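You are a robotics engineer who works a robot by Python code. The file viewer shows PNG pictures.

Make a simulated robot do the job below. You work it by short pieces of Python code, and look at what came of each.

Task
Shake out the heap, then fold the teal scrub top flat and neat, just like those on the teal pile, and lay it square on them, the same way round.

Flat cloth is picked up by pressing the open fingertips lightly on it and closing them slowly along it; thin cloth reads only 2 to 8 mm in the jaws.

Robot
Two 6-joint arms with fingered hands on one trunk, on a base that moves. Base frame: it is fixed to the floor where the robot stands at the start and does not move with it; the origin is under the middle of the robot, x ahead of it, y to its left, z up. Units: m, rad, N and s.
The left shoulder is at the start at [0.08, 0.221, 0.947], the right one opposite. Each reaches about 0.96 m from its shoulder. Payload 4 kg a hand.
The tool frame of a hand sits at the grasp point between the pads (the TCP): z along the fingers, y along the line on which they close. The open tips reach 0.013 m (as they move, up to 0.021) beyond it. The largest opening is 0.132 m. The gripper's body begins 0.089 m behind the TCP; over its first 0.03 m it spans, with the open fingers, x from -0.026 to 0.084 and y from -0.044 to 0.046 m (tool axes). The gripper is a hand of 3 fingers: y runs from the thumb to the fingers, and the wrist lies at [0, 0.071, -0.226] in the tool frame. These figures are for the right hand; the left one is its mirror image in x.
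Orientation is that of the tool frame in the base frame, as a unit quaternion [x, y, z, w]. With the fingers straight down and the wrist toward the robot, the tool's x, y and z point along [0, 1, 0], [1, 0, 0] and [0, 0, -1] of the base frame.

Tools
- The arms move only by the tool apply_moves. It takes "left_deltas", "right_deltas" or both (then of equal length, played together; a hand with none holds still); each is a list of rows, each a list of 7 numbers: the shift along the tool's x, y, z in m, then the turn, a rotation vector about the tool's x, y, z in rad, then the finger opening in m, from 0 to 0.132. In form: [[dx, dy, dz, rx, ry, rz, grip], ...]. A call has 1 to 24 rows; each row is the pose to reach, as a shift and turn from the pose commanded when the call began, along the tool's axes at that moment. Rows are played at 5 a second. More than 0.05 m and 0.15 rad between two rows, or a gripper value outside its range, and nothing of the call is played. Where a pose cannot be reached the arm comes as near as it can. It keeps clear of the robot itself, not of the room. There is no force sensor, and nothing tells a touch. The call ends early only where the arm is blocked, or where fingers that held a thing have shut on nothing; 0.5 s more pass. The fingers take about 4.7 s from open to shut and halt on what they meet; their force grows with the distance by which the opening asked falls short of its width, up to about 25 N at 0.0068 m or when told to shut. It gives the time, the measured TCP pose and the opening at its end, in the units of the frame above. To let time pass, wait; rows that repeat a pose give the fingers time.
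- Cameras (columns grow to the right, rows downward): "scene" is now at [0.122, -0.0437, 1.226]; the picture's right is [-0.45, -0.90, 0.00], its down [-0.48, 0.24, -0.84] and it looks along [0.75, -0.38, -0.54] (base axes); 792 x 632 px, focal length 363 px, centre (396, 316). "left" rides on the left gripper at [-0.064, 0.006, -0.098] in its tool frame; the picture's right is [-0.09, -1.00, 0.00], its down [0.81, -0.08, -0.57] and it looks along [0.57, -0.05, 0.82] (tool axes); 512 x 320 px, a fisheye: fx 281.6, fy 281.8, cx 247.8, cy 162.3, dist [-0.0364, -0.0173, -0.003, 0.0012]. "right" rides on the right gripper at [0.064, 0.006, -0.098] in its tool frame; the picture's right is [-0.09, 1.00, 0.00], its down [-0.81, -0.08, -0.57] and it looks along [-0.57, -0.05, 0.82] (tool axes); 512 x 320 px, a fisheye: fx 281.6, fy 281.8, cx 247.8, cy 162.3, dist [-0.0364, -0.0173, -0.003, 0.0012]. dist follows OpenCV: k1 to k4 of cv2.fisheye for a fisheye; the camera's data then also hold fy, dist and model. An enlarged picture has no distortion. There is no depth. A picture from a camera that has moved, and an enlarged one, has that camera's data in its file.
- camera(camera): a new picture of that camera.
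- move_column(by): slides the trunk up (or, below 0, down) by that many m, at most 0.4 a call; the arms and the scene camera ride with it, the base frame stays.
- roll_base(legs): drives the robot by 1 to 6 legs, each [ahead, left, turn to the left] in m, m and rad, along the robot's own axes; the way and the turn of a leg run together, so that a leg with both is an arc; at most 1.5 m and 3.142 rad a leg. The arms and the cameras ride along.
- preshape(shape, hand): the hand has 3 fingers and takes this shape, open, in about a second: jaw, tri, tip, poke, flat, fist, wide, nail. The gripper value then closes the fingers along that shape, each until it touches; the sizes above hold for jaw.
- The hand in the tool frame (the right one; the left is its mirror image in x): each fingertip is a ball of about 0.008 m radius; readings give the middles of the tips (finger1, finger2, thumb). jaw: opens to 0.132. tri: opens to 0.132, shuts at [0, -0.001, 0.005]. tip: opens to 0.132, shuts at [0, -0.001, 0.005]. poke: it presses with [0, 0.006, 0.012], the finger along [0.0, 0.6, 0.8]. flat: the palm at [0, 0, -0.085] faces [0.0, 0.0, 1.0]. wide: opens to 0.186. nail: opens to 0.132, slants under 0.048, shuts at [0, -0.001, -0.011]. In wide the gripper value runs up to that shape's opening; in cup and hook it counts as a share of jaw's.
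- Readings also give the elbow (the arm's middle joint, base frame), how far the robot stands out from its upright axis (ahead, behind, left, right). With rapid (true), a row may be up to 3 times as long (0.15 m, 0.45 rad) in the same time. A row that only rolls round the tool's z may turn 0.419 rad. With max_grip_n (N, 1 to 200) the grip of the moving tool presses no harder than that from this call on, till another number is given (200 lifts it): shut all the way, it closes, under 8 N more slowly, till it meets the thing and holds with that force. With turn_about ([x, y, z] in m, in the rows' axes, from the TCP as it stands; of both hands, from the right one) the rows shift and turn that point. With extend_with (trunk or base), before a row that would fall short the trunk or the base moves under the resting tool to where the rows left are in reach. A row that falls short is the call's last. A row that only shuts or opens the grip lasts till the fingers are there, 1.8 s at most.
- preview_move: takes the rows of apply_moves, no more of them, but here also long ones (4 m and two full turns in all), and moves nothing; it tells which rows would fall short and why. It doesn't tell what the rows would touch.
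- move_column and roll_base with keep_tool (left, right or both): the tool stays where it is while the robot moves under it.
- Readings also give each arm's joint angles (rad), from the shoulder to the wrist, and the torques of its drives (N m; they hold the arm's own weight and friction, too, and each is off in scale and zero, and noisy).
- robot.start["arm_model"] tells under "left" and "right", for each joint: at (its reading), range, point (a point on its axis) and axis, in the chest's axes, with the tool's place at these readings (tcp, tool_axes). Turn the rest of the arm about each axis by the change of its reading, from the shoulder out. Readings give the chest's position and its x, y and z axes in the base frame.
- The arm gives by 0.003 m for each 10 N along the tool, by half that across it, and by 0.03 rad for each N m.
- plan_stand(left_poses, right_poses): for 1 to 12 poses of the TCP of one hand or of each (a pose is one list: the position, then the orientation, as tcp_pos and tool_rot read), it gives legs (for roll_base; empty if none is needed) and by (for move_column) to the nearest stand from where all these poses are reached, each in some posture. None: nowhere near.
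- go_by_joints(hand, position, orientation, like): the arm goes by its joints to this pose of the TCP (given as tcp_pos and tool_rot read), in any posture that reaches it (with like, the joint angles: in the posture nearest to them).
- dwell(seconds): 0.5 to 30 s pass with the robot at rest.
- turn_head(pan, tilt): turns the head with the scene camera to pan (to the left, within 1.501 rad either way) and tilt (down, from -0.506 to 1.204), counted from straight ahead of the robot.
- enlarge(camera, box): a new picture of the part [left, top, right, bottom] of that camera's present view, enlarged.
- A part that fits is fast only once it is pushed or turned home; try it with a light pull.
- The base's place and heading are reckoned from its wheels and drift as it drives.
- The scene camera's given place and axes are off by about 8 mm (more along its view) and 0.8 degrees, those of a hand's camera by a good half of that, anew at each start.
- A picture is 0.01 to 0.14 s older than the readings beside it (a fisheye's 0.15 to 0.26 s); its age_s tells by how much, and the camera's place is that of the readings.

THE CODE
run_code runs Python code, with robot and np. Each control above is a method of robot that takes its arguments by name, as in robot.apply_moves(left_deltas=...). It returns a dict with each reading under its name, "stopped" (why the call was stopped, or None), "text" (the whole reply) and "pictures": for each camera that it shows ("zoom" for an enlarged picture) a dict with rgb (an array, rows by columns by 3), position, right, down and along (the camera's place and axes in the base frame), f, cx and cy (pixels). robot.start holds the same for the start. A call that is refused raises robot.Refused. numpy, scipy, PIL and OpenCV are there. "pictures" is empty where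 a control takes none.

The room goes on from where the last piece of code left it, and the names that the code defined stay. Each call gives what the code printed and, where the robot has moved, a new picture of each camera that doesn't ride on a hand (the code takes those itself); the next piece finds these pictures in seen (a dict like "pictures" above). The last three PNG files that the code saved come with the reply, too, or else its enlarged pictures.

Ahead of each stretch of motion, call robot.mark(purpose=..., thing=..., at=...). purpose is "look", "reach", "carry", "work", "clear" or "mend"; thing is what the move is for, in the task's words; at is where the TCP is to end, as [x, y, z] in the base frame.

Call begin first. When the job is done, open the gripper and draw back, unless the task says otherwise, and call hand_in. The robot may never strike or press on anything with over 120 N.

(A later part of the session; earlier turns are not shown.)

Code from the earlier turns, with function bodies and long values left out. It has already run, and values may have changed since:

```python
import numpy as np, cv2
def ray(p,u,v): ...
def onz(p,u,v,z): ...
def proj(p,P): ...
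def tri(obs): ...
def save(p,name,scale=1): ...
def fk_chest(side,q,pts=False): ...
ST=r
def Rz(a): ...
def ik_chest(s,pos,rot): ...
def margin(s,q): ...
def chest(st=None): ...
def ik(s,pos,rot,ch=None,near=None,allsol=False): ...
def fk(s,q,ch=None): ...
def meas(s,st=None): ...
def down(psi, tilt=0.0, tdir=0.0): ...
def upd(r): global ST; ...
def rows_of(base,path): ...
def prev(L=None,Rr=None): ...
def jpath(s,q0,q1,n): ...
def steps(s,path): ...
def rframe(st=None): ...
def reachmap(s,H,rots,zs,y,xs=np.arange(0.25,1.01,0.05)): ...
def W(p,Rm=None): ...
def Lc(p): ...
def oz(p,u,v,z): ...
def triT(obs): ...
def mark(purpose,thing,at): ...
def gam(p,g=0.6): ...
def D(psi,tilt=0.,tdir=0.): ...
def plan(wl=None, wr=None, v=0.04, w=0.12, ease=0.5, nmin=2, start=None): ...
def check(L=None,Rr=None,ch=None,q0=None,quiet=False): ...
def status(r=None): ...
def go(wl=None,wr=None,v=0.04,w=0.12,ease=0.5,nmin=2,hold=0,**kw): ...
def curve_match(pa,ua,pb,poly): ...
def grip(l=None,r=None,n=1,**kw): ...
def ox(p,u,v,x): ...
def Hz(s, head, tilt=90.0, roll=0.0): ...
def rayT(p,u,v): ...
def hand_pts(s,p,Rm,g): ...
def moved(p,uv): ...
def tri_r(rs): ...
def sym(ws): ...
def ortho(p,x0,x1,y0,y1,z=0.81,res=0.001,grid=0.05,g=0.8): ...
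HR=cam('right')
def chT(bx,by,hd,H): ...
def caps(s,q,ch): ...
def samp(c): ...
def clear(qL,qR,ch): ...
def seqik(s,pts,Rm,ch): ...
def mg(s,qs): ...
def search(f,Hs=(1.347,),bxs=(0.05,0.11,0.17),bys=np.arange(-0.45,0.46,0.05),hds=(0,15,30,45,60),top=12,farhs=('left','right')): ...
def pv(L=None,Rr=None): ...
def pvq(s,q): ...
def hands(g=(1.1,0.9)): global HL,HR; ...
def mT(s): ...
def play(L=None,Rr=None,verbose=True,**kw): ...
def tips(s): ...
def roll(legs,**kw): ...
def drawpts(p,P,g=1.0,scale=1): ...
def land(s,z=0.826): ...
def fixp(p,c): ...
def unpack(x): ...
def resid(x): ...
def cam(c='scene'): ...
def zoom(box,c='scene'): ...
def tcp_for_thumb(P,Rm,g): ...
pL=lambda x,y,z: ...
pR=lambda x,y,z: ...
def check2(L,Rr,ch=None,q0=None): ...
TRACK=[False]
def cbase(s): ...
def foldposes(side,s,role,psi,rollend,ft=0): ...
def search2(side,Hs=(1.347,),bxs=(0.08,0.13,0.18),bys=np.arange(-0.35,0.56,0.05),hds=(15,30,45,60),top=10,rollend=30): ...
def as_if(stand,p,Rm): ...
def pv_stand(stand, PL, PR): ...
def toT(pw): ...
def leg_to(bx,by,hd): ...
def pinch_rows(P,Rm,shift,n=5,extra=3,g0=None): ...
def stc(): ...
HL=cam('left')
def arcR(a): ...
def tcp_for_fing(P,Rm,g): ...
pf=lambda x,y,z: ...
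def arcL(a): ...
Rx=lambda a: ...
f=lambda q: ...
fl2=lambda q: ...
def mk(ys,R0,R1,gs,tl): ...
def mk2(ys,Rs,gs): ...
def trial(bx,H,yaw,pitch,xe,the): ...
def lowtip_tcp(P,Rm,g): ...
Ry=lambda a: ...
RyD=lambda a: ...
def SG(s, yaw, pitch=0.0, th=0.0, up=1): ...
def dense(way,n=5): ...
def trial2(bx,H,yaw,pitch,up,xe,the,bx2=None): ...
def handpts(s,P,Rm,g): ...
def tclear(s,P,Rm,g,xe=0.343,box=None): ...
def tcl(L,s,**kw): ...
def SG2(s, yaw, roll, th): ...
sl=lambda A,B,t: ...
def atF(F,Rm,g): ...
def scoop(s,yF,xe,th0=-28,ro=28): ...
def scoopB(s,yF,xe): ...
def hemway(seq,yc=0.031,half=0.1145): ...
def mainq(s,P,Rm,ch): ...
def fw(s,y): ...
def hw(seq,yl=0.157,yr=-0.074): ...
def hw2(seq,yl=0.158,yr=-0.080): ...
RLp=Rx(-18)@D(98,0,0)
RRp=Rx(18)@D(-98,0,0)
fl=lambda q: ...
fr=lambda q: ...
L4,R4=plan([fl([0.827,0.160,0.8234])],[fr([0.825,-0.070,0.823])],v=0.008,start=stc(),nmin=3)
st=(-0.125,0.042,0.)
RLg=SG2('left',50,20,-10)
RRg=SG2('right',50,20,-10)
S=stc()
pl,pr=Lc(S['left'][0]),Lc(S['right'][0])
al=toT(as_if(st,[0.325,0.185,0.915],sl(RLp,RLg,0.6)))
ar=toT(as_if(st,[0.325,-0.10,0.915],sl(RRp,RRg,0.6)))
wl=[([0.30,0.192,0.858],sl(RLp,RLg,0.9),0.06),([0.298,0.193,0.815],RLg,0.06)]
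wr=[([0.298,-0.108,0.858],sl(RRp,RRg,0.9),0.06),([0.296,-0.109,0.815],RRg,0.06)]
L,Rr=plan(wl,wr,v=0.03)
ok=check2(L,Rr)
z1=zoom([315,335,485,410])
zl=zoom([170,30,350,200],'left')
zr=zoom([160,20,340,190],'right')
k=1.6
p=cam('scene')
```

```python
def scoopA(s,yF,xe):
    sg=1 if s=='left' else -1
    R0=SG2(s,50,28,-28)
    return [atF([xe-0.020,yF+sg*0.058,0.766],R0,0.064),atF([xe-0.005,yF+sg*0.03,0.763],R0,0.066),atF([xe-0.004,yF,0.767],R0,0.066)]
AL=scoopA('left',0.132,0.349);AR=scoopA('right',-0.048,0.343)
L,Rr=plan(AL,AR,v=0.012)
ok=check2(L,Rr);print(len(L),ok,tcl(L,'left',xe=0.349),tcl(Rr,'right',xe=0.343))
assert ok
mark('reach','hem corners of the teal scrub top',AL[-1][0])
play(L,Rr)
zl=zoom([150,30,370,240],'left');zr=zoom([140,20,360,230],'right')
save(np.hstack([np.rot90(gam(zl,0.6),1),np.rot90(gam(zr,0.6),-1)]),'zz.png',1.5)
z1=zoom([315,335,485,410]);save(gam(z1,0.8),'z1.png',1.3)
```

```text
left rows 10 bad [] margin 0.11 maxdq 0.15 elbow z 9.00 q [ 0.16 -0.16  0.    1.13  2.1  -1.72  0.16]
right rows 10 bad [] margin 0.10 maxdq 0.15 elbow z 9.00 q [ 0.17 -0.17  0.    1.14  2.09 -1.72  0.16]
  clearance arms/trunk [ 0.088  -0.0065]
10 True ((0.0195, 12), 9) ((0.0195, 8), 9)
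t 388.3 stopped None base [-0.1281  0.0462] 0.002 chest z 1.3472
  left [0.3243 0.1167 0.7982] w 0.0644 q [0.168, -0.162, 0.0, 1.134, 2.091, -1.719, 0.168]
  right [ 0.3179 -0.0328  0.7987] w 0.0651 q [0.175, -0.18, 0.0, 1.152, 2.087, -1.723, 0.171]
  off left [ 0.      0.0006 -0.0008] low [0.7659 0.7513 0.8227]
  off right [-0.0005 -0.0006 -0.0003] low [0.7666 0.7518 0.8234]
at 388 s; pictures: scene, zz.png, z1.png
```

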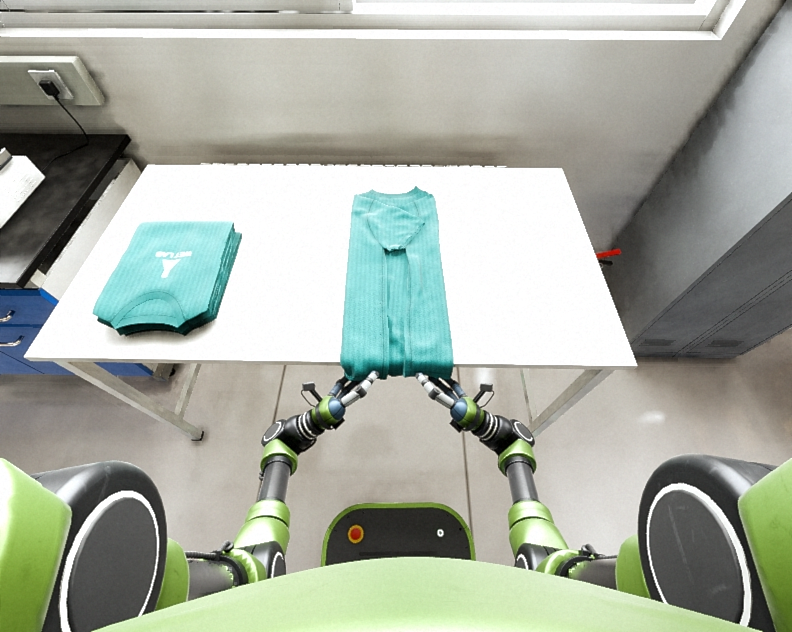

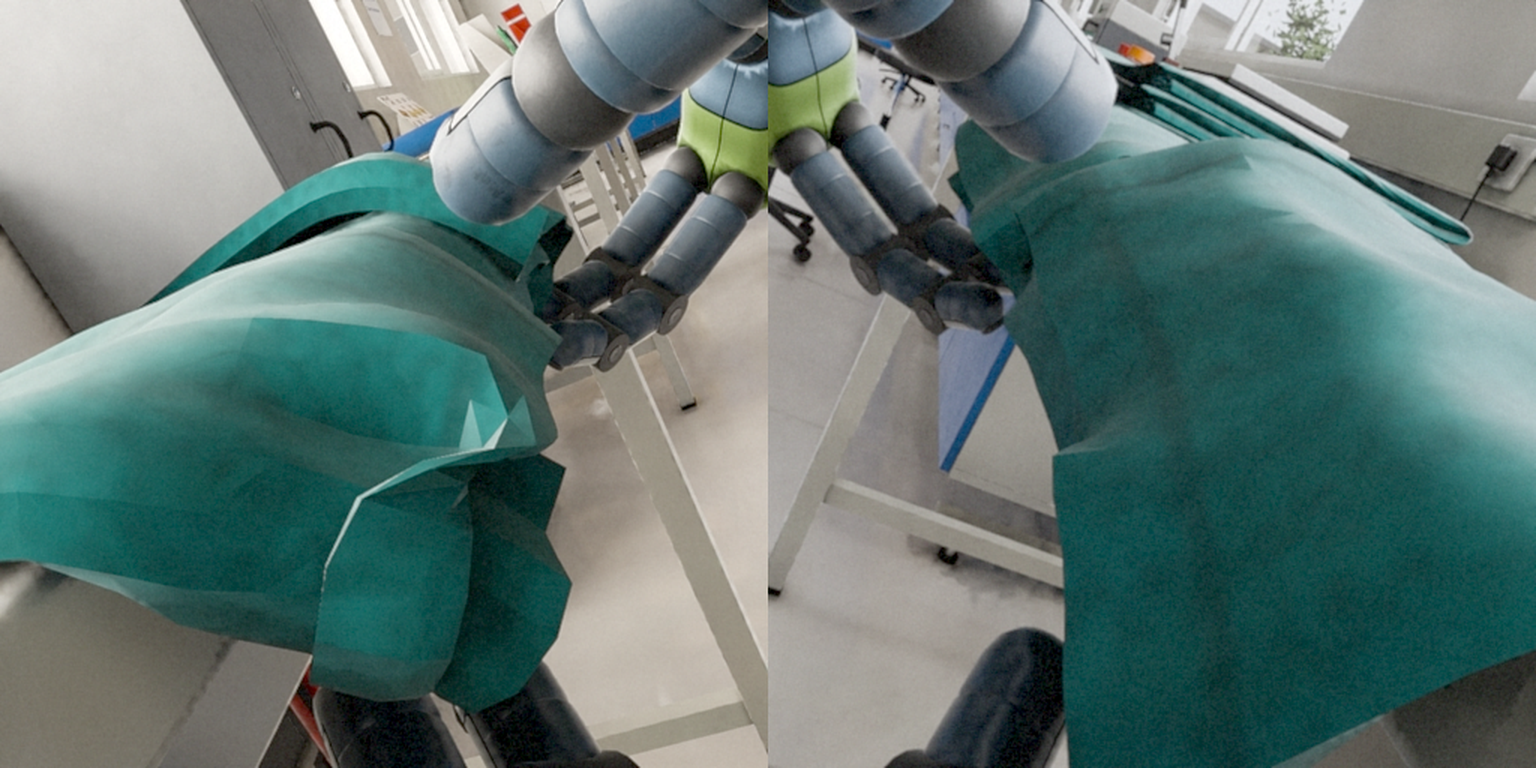

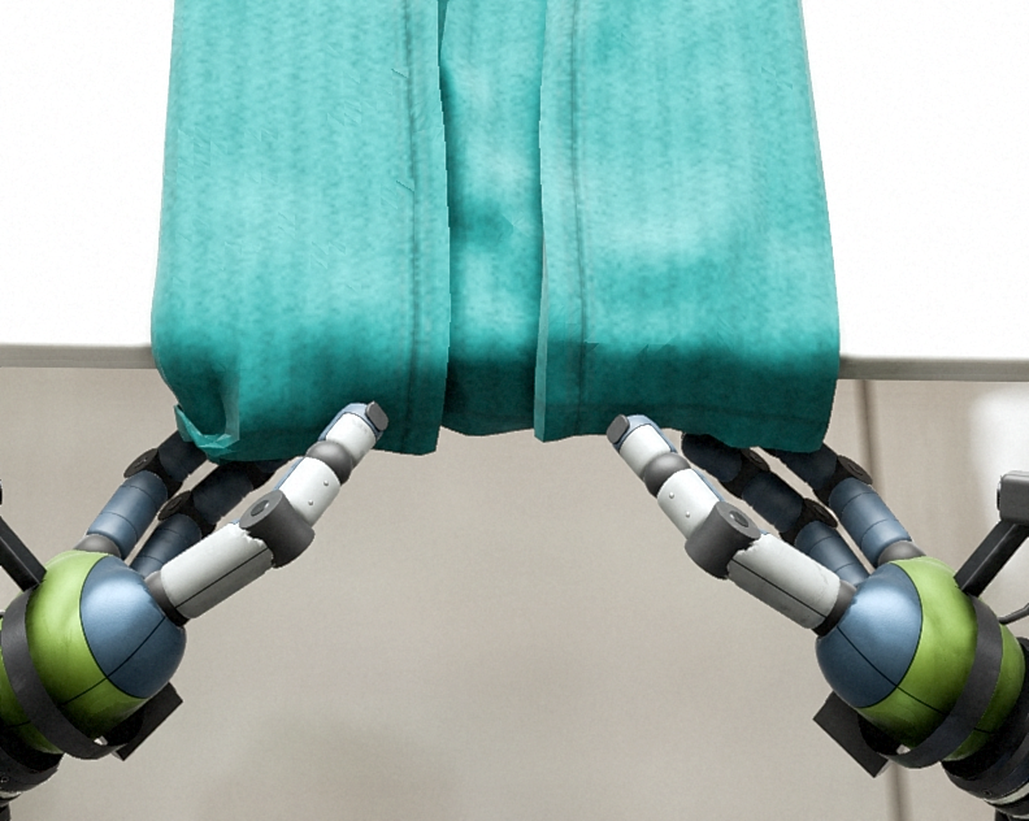

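```python
def scoopB(s,yF,xe):
    R0=SG2(s,50,28,-28);R1=SG2(s,50,27,-26);R2=SG2(s,50,24,-20);R3=SG2(s,50,20,-10)
    return [atF([xe-0.005,yF,0.777],R0,0.06),atF([xe-0.013,yF,0.784],R1,0.052),atF([xe-0.0225,yF,0.797],R2,0.04),atF([xe-0.0235,yF,0.812],R3,0.028)]
BL=scoopB('left',0.132,0.349);BR=scoopB('right',-0.048,0.343)
L,Rr=plan(BL,BR,v=0.006,start=stc())
ok=check2(L,Rr);print(len(L),ok,tcl(L,'left',xe=0.349),tcl(Rr,'right',xe=0.343))
assert ok
play(L,Rr)
zl=zoom([150,30,370,240],'left');zr=zoom([140,20,360,230],'right')
save(np.hstack([np.rot90(gam(zl,0.6),1),np.rot90(gam(zr,0.6),-1)]),'zz.png',1.5)
z1=zoom([315,335,485,410]);save(gam(z1,0.8),'z1.png',1.3)
```

```text
left rows 8 bad [] margin 0.30 maxdq 0.10 elbow z 9.00 q [ 0.22 -0.27  0.    1.42  2.14 -1.56  0.66]
right rows 8 bad [] margin 0.29 maxdq 0.10 elbow z 9.00 q [ 0.23 -0.29  0.    1.43  2.14 -1.57  0.66]
  clearance arms/trunk [ 0.0891 -0.0001]
8 True ((0.0043, 12), 3) ((0.0043, 8), 3)
t 390.5 stopped None base [-0.1281  0.0462] 0.002 chest z 1.3472
  left [0.3182 0.1274 0.8331] w 0.0269 q [0.223, -0.279, 0.0, 1.428, 2.136, -1.555, 0.661]
  right [ 0.3119 -0.0437  0.8335] w 0.0269 q [0.234, -0.291, 0.0, 1.433, 2.133, -1.573, 0.661]
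  off left [-0.0003 -0.0006  0.    ] low [0.8092 0.8003 0.8451]
  off right [-0.0006  0.0004  0.0004] low [0.8095 0.8012 0.8449]
at 391 s; pictures: scene, zz.png, z1.png
```

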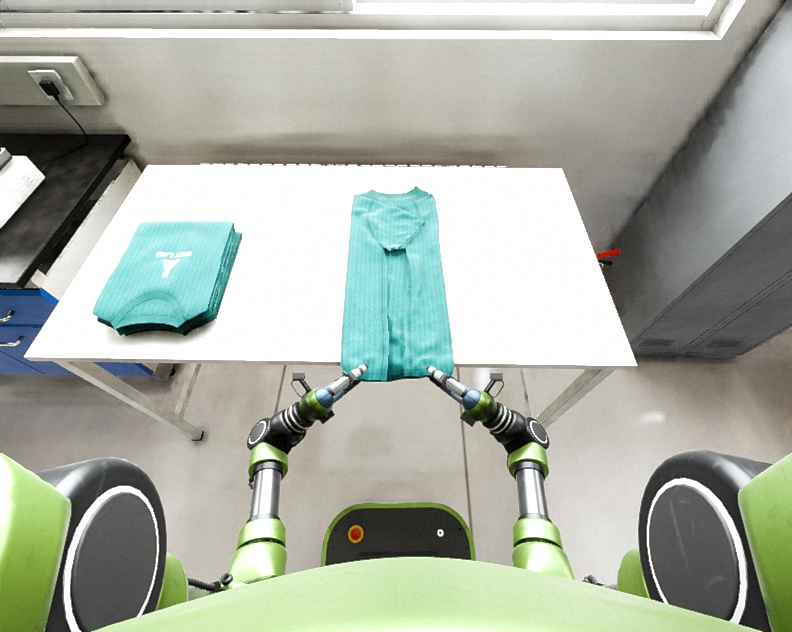

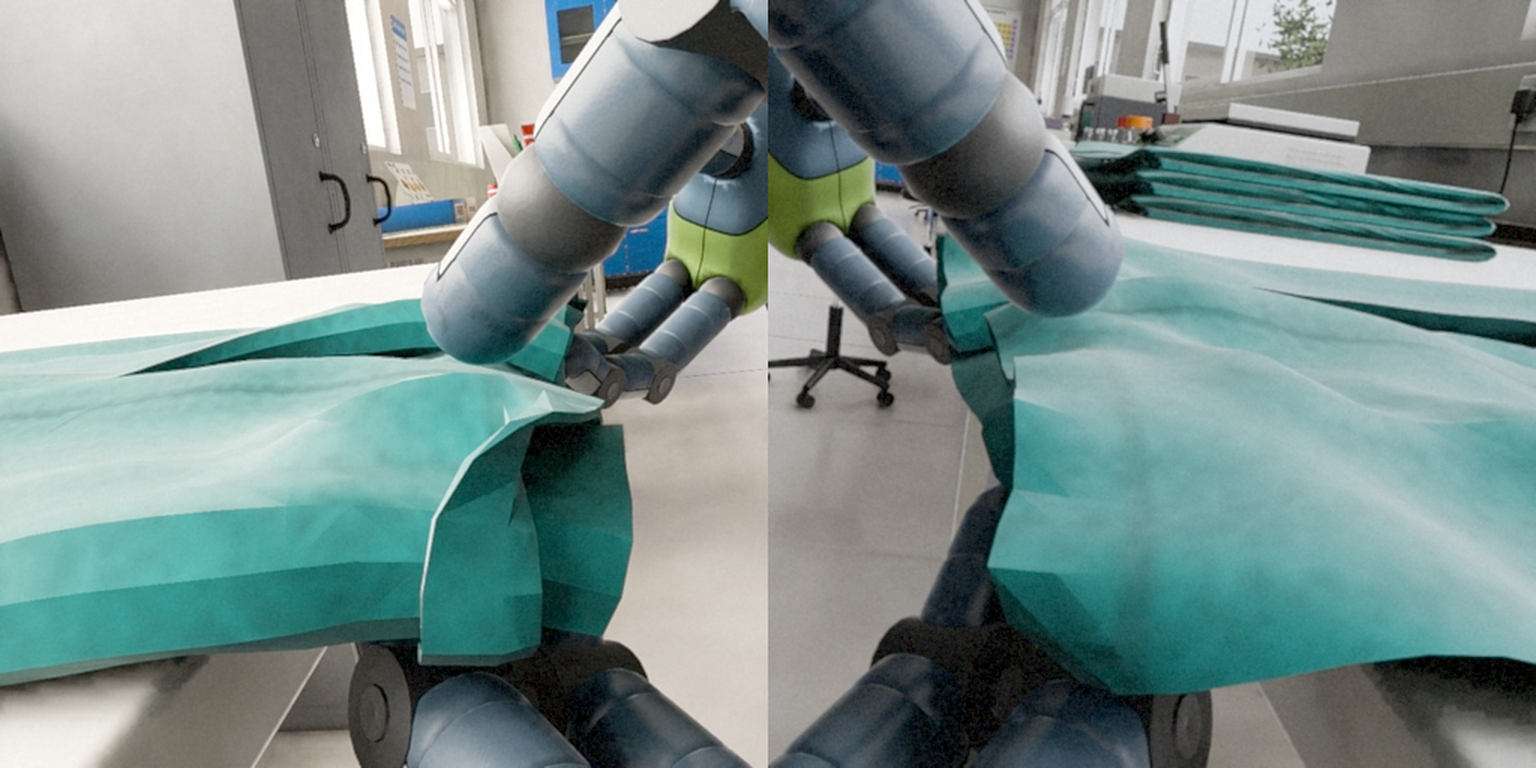

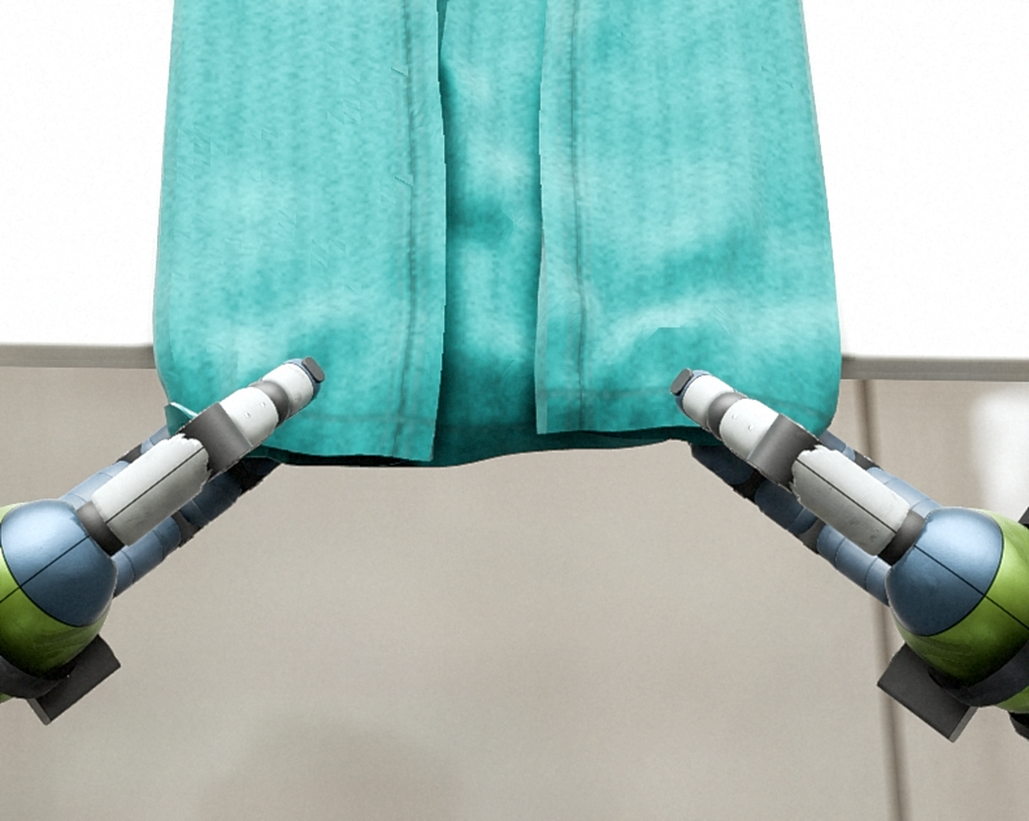

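```python
RLg=SG2('left',50,20,-3);RRg=SG2('right',50,20,-3)
eL=atF([0.349-0.0225,0.132,0.824],RLg,0.0);eR=atF([0.343-0.0195,-0.048,0.825],RRg,0.0)
L,Rr=plan([eL],[eR],v=0.004,start=stc(),nmin=5)
print(tcl(L,'left',xe=0.349),tcl(Rr,'right',xe=0.343))
L=[(a[0],a[1],0.0) for a in L]+[(L[-1][0],L[-1][1],0.0)]*2;Rr=[(a[0],a[1],0.0) for a in Rr]+[(Rr[-1][0],Rr[-1][1],0.0)]*2
assert check2(L,Rr)
play(L,Rr);TRACK[0]=True
print(np.array(ST['left_fingertips']),np.array(ST['right_fingertips']))
zl=zoom([150,30,370,240],'left');zr=zoom([140,20,360,230],'right')
save(np.hstack([np.rot90(gam(zl,0.6),1),np.rot90(gam(zr,0.6),-1)]),'zz.png',1.5)
z1=zoom([315,335,485,410]);save(gam(z1,0.8),'z1.png',1.3)
```

```text
((0.0061, 12), 3) ((0.0036, 8), 4)
left rows 7 bad [] margin 0.46 maxdq 0.04 elbow z 9.00 q [ 0.24 -0.29  0.    1.49  2.1  -1.48  0.81]
right rows 7 bad [] margin 0.45 maxdq 0.04 elbow z 9.00 q [ 0.25 -0.3   0.    1.5   2.1  -1.48  0.81]
  clearance arms/trunk [ 0.116  -0.0021]
t 392.5 stopped None base [-0.1281  0.0462] 0.002 chest z 1.3472
  left [0.3229 0.1332 0.8331] w 0.0 q [0.248, -0.295, 0.0, 1.496, 2.093, -1.477, 0.817]
  right [ 0.3203 -0.0486  0.8331] w 0.0 q [0.25, -0.302, 0.0, 1.504, 2.087, -1.475, 0.82]
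  off left [0.     0.0004 0.0005] low [0.8213 0.8148 0.8339]
  off right [ 0.0004  0.0003 -0.0005] low [0.8213 0.8121 0.8332]
[[-0.0117  0.0058  0.0062]
 [ 0.0124  0.0059  0.0069]
 [-0.0006 -0.0104  0.0048]] [[ 0.0121  0.0057  0.0068]
 [-0.012   0.0088  0.007 ]
 [-0.0001 -0.0101  0.0057]]
at 394 s; pictures: scene, zz.png, z1.png
```

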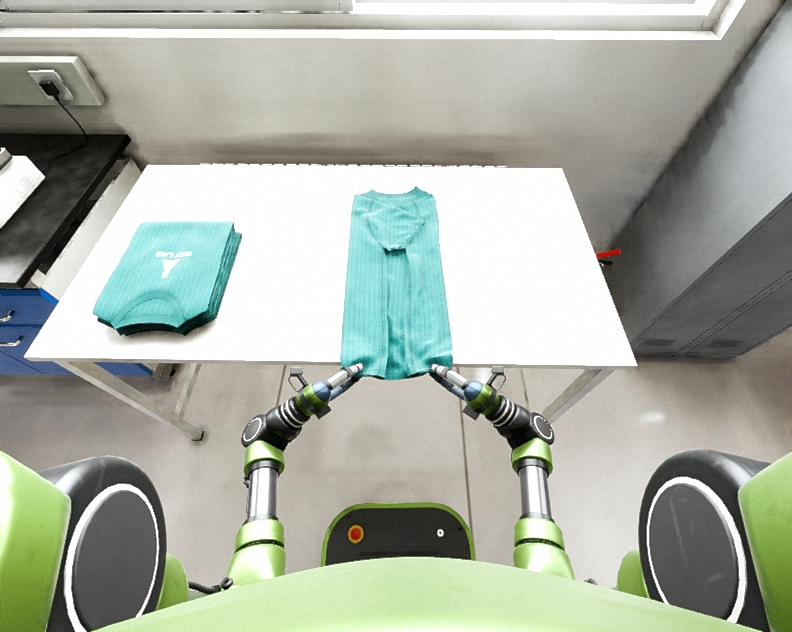

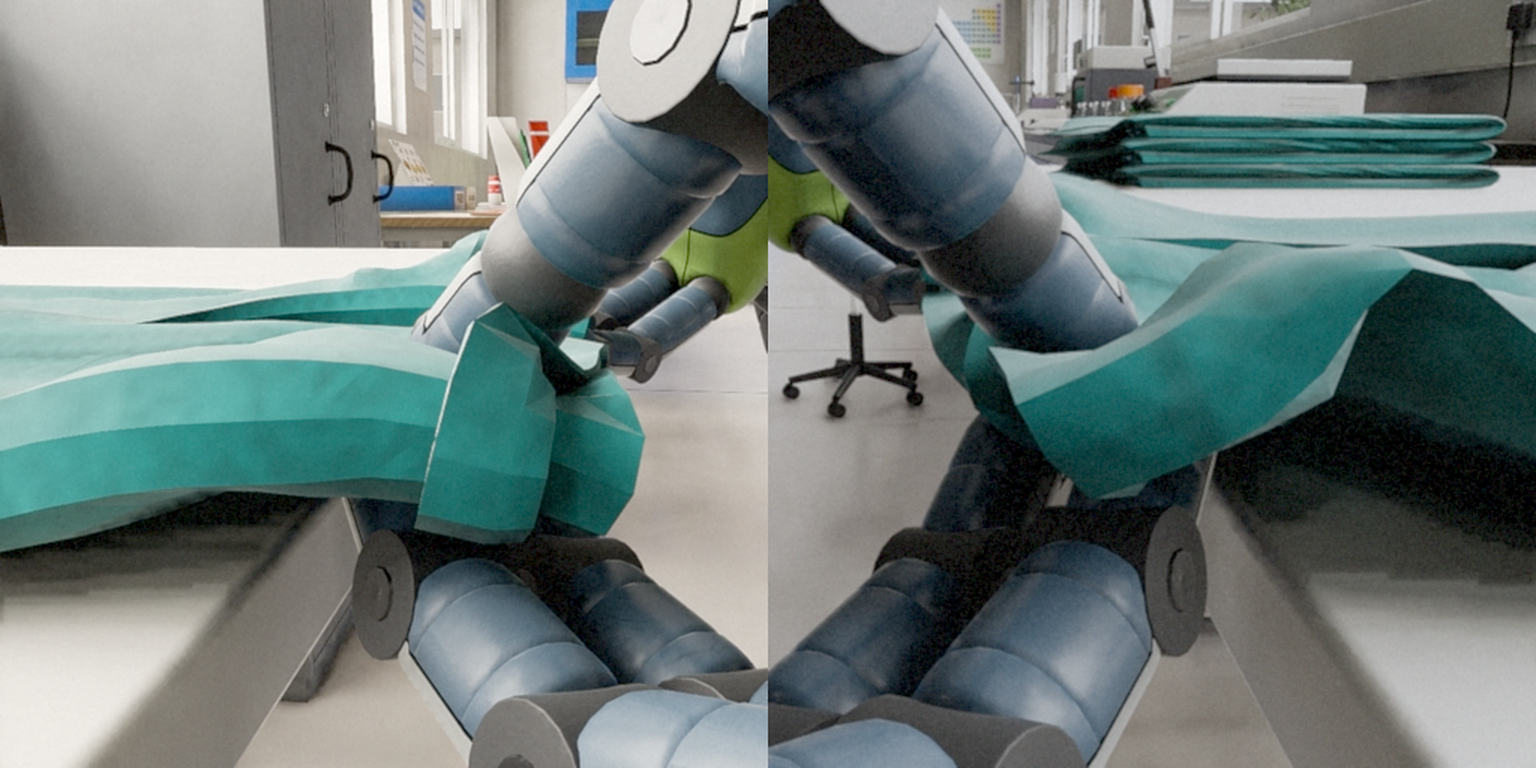

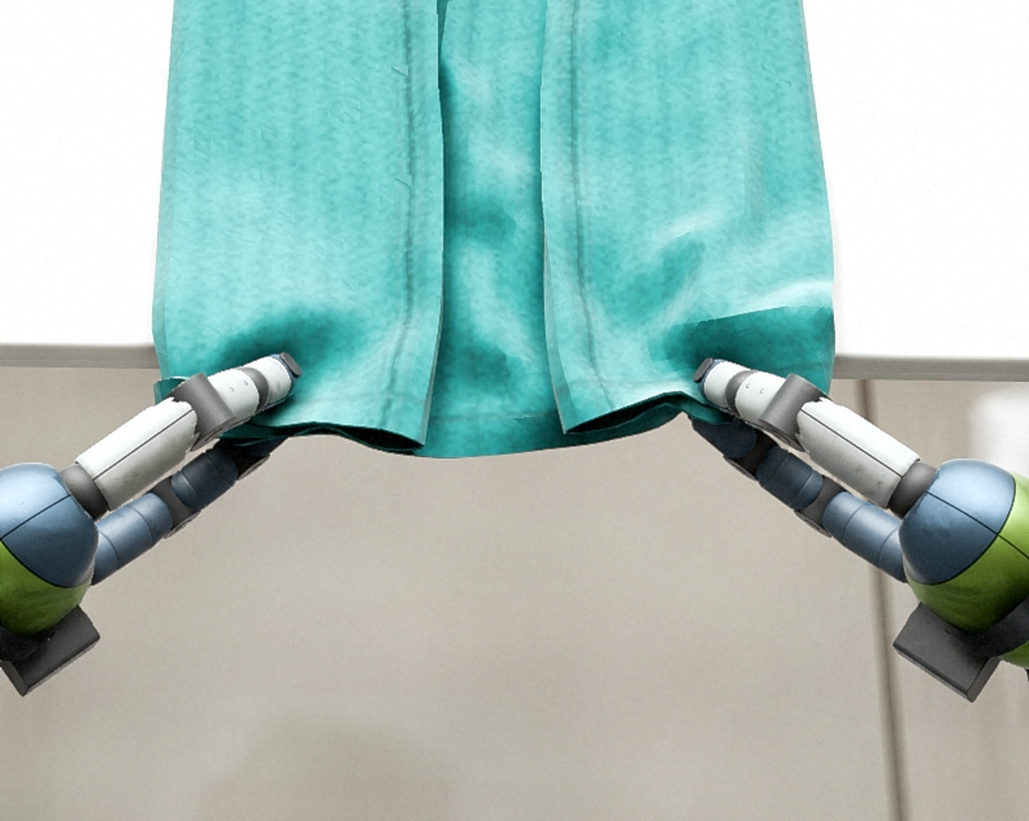

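```python
def hw3(seq,yl=0.1345,yr=-0.0505):
    wl=[([x,yl,z],SG2('left',50,ro,th),0.0) for x,z,th,ro,dx,dz in seq]
    wr=[([x+dx,yr,z+dz],SG2('right',50,ro,th),0.0) for x,z,th,ro,dx,dz in seq]
    return wl,wr
wl,wr=hw3([(0.320,0.862,10,20,-0.006,0.001),(0.322,0.94,42,20,-0.006,0.005),(0.342,1.01,50,21,-0.004,0.006),(0.376,1.064,48,22,-0.002,0.007)])
L,Rr=plan(wl,wr,v=0.025,start=stc())
assert check2(L,Rr)
mark('work','hem of the teal scrub top',[0.66,0.135,1.064])
play(L,Rr)
print(np.array(ST['left_fingertips']),np.array(ST['right_fingertips']))
hands();p=cam('scene')
z1=zoom([270,170,530,378]);save(gam(z1,0.8),'z1.png',1.3)
save(ortho(p,0.45,1.05,-0.2,0.32,z=0.828,res=0.0008),'o.png')
```

```text
left rows 14 bad [] margin 0.20 maxdq 0.24 elbow z 9.00 q [ 0.18  0.03  0.    2.26  1.15 -1.29  2.8 ]
right rows 14 bad [] margin 0.18 maxdq 0.24 elbow z 9.00 q [ 0.18  0.04  0.    2.27  1.15 -1.3   2.82]
  clearance arms/trunk [ 0.1253 -0.0112]
t 396.9 stopped None base [-0.1281  0.0462] 0.002 chest z 1.3472
  left [0.3763 0.1337 1.0634] w 0.0 q [0.175, 0.026, 0.0, 2.271, 1.148, -1.295, 2.808]
  right [ 0.3753 -0.0498  1.07  ] w 0.0 q [0.176, 0.035, 0.0, 2.285, 1.141, -1.304, 2.827]
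  off left [ 0.0003 -0.0008 -0.0006] low [1.0436 1.052  1.0582]
  off right [ 0.0013  0.0007 -0.001 ] low [1.0503 1.0609 1.0638]
[[-0.012   0.0044  0.0062]
 [ 0.0122  0.0063  0.0068]
 [-0.0003 -0.0092  0.0042]] [[ 0.012   0.004   0.0065]
 [-0.0112  0.004   0.0048]
 [ 0.0001 -0.0073  0.004 ]]
at 398 s; pictures: scene, hands.png, z1.png, o.png
```

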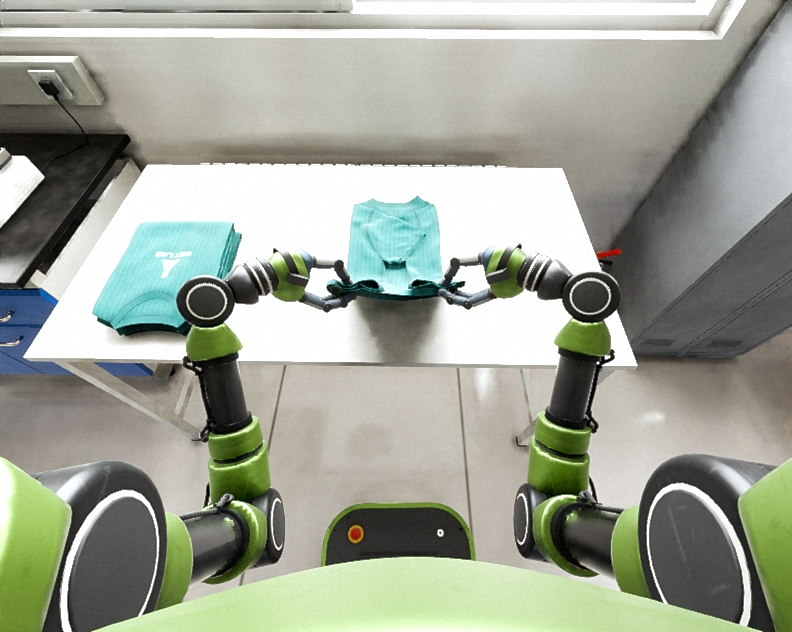

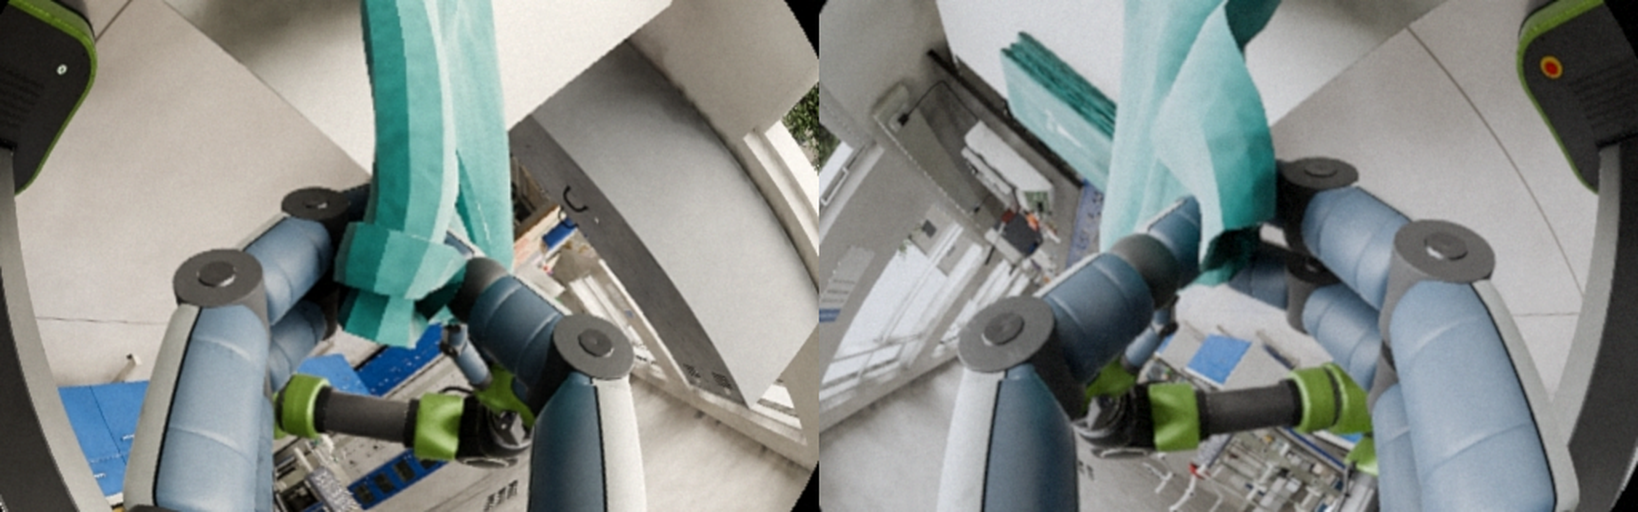

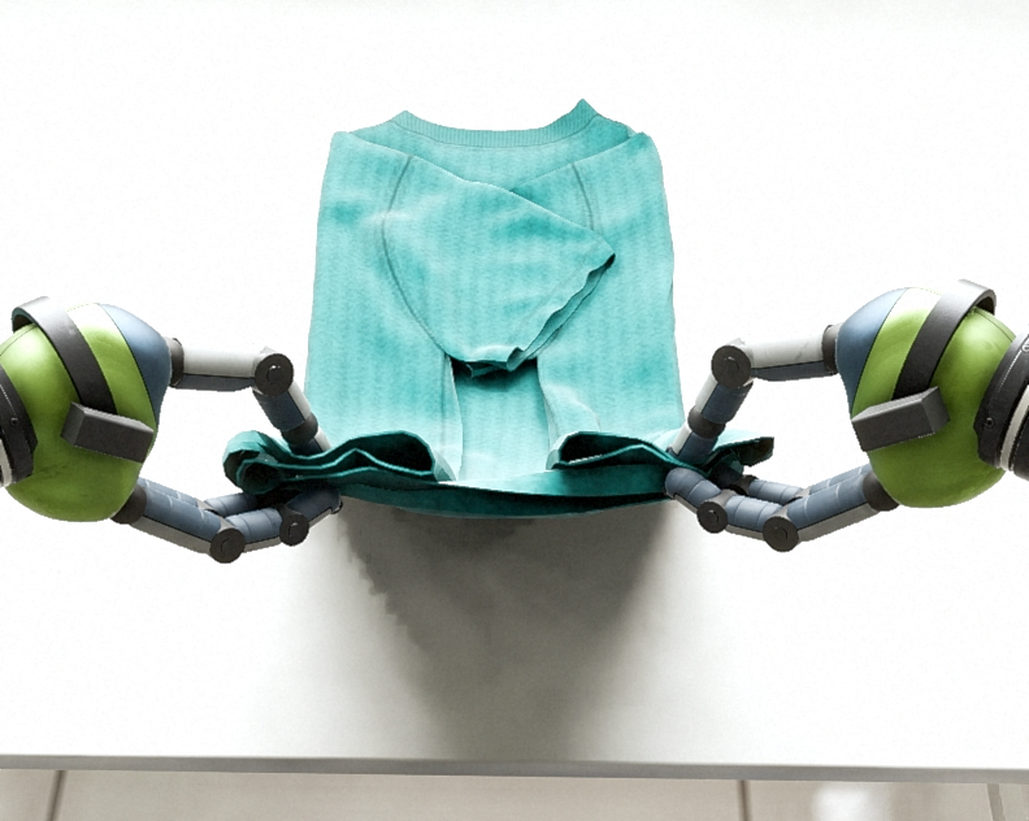

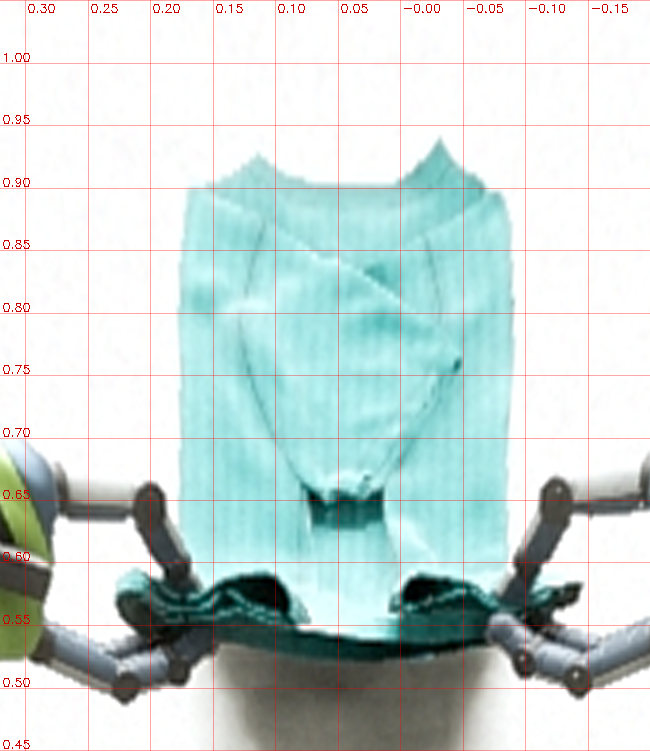

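```python
import inspect
status()
```

```text
t 396.9 stopped None base [-0.1281  0.0462] 0.002 chest z 1.3472
  left [0.3763 0.1337 1.0634] w 0.0 q [0.175, 0.026, 0.0, 2.271, 1.148, -1.295, 2.808]
  right [ 0.3753 -0.0498  1.07  ] w 0.0 q [0.176, 0.035, 0.0, 2.285, 1.141, -1.304, 2.827]
at 398 s; pictures: none, as the robot has not moved
```

```python
S=cam('scene');save(gam(S,0.8),'s.png',1.3)
hands()
im=ortho(S,0.3,1.1,-0.3,0.9,z=0.83,res=0.001);save(im,'o.png',1.0)
```

```text
at 398 s; pictures: s.png, hands.png, o.png
```

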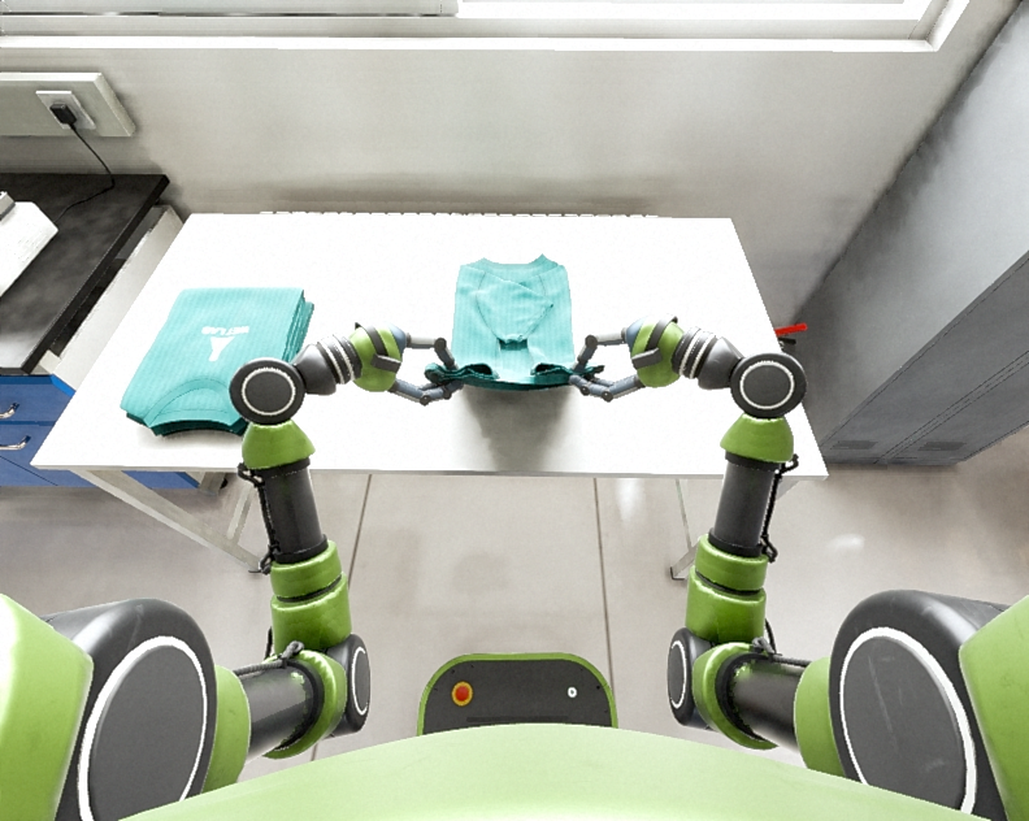

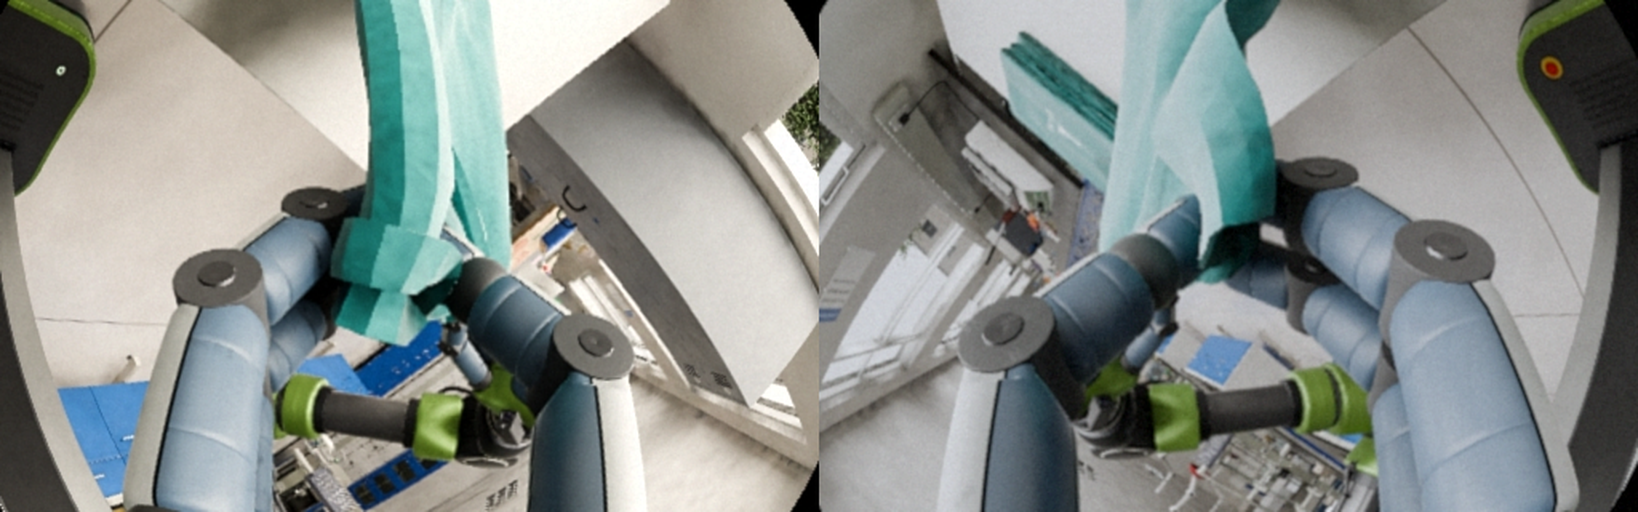

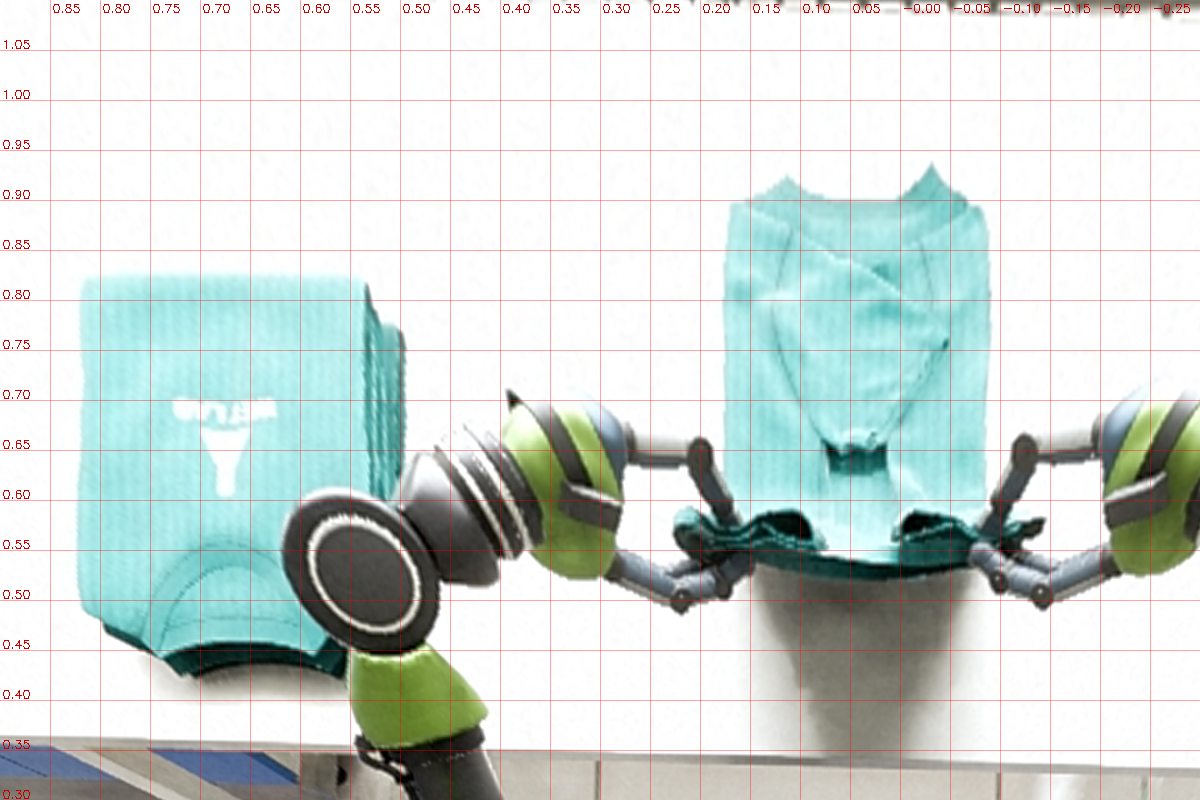

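```python
mark('work','teal scrub top: fold the hem up over the sleeves',[0.85,0.134,0.86])
roll([leg_to(0.152,0.045,0)]);TRACK[0]=False
S=cam('scene');save(gam(S,0.8),'s.png',1.3)
hands()
im=ortho(S,0.3,1.1,-0.3,0.9,z=0.83,res=0.001);save(im,'o.png',1.0)
```

```text
t 400.5 stopped None base [0.1581 0.0397] -0.005 chest z 1.3472
  left [0.6637 0.1274 1.0635] w 0.0 q [0.175, 0.028, 0.0, 2.269, 1.148, -1.293, 2.808]
  right [ 0.661  -0.0563  1.0698] w 0.0 q [0.176, 0.035, 0.0, 2.283, 1.141, -1.302, 2.827]
at 401 s; pictures: scene, s.png, hands.png, o.png
```

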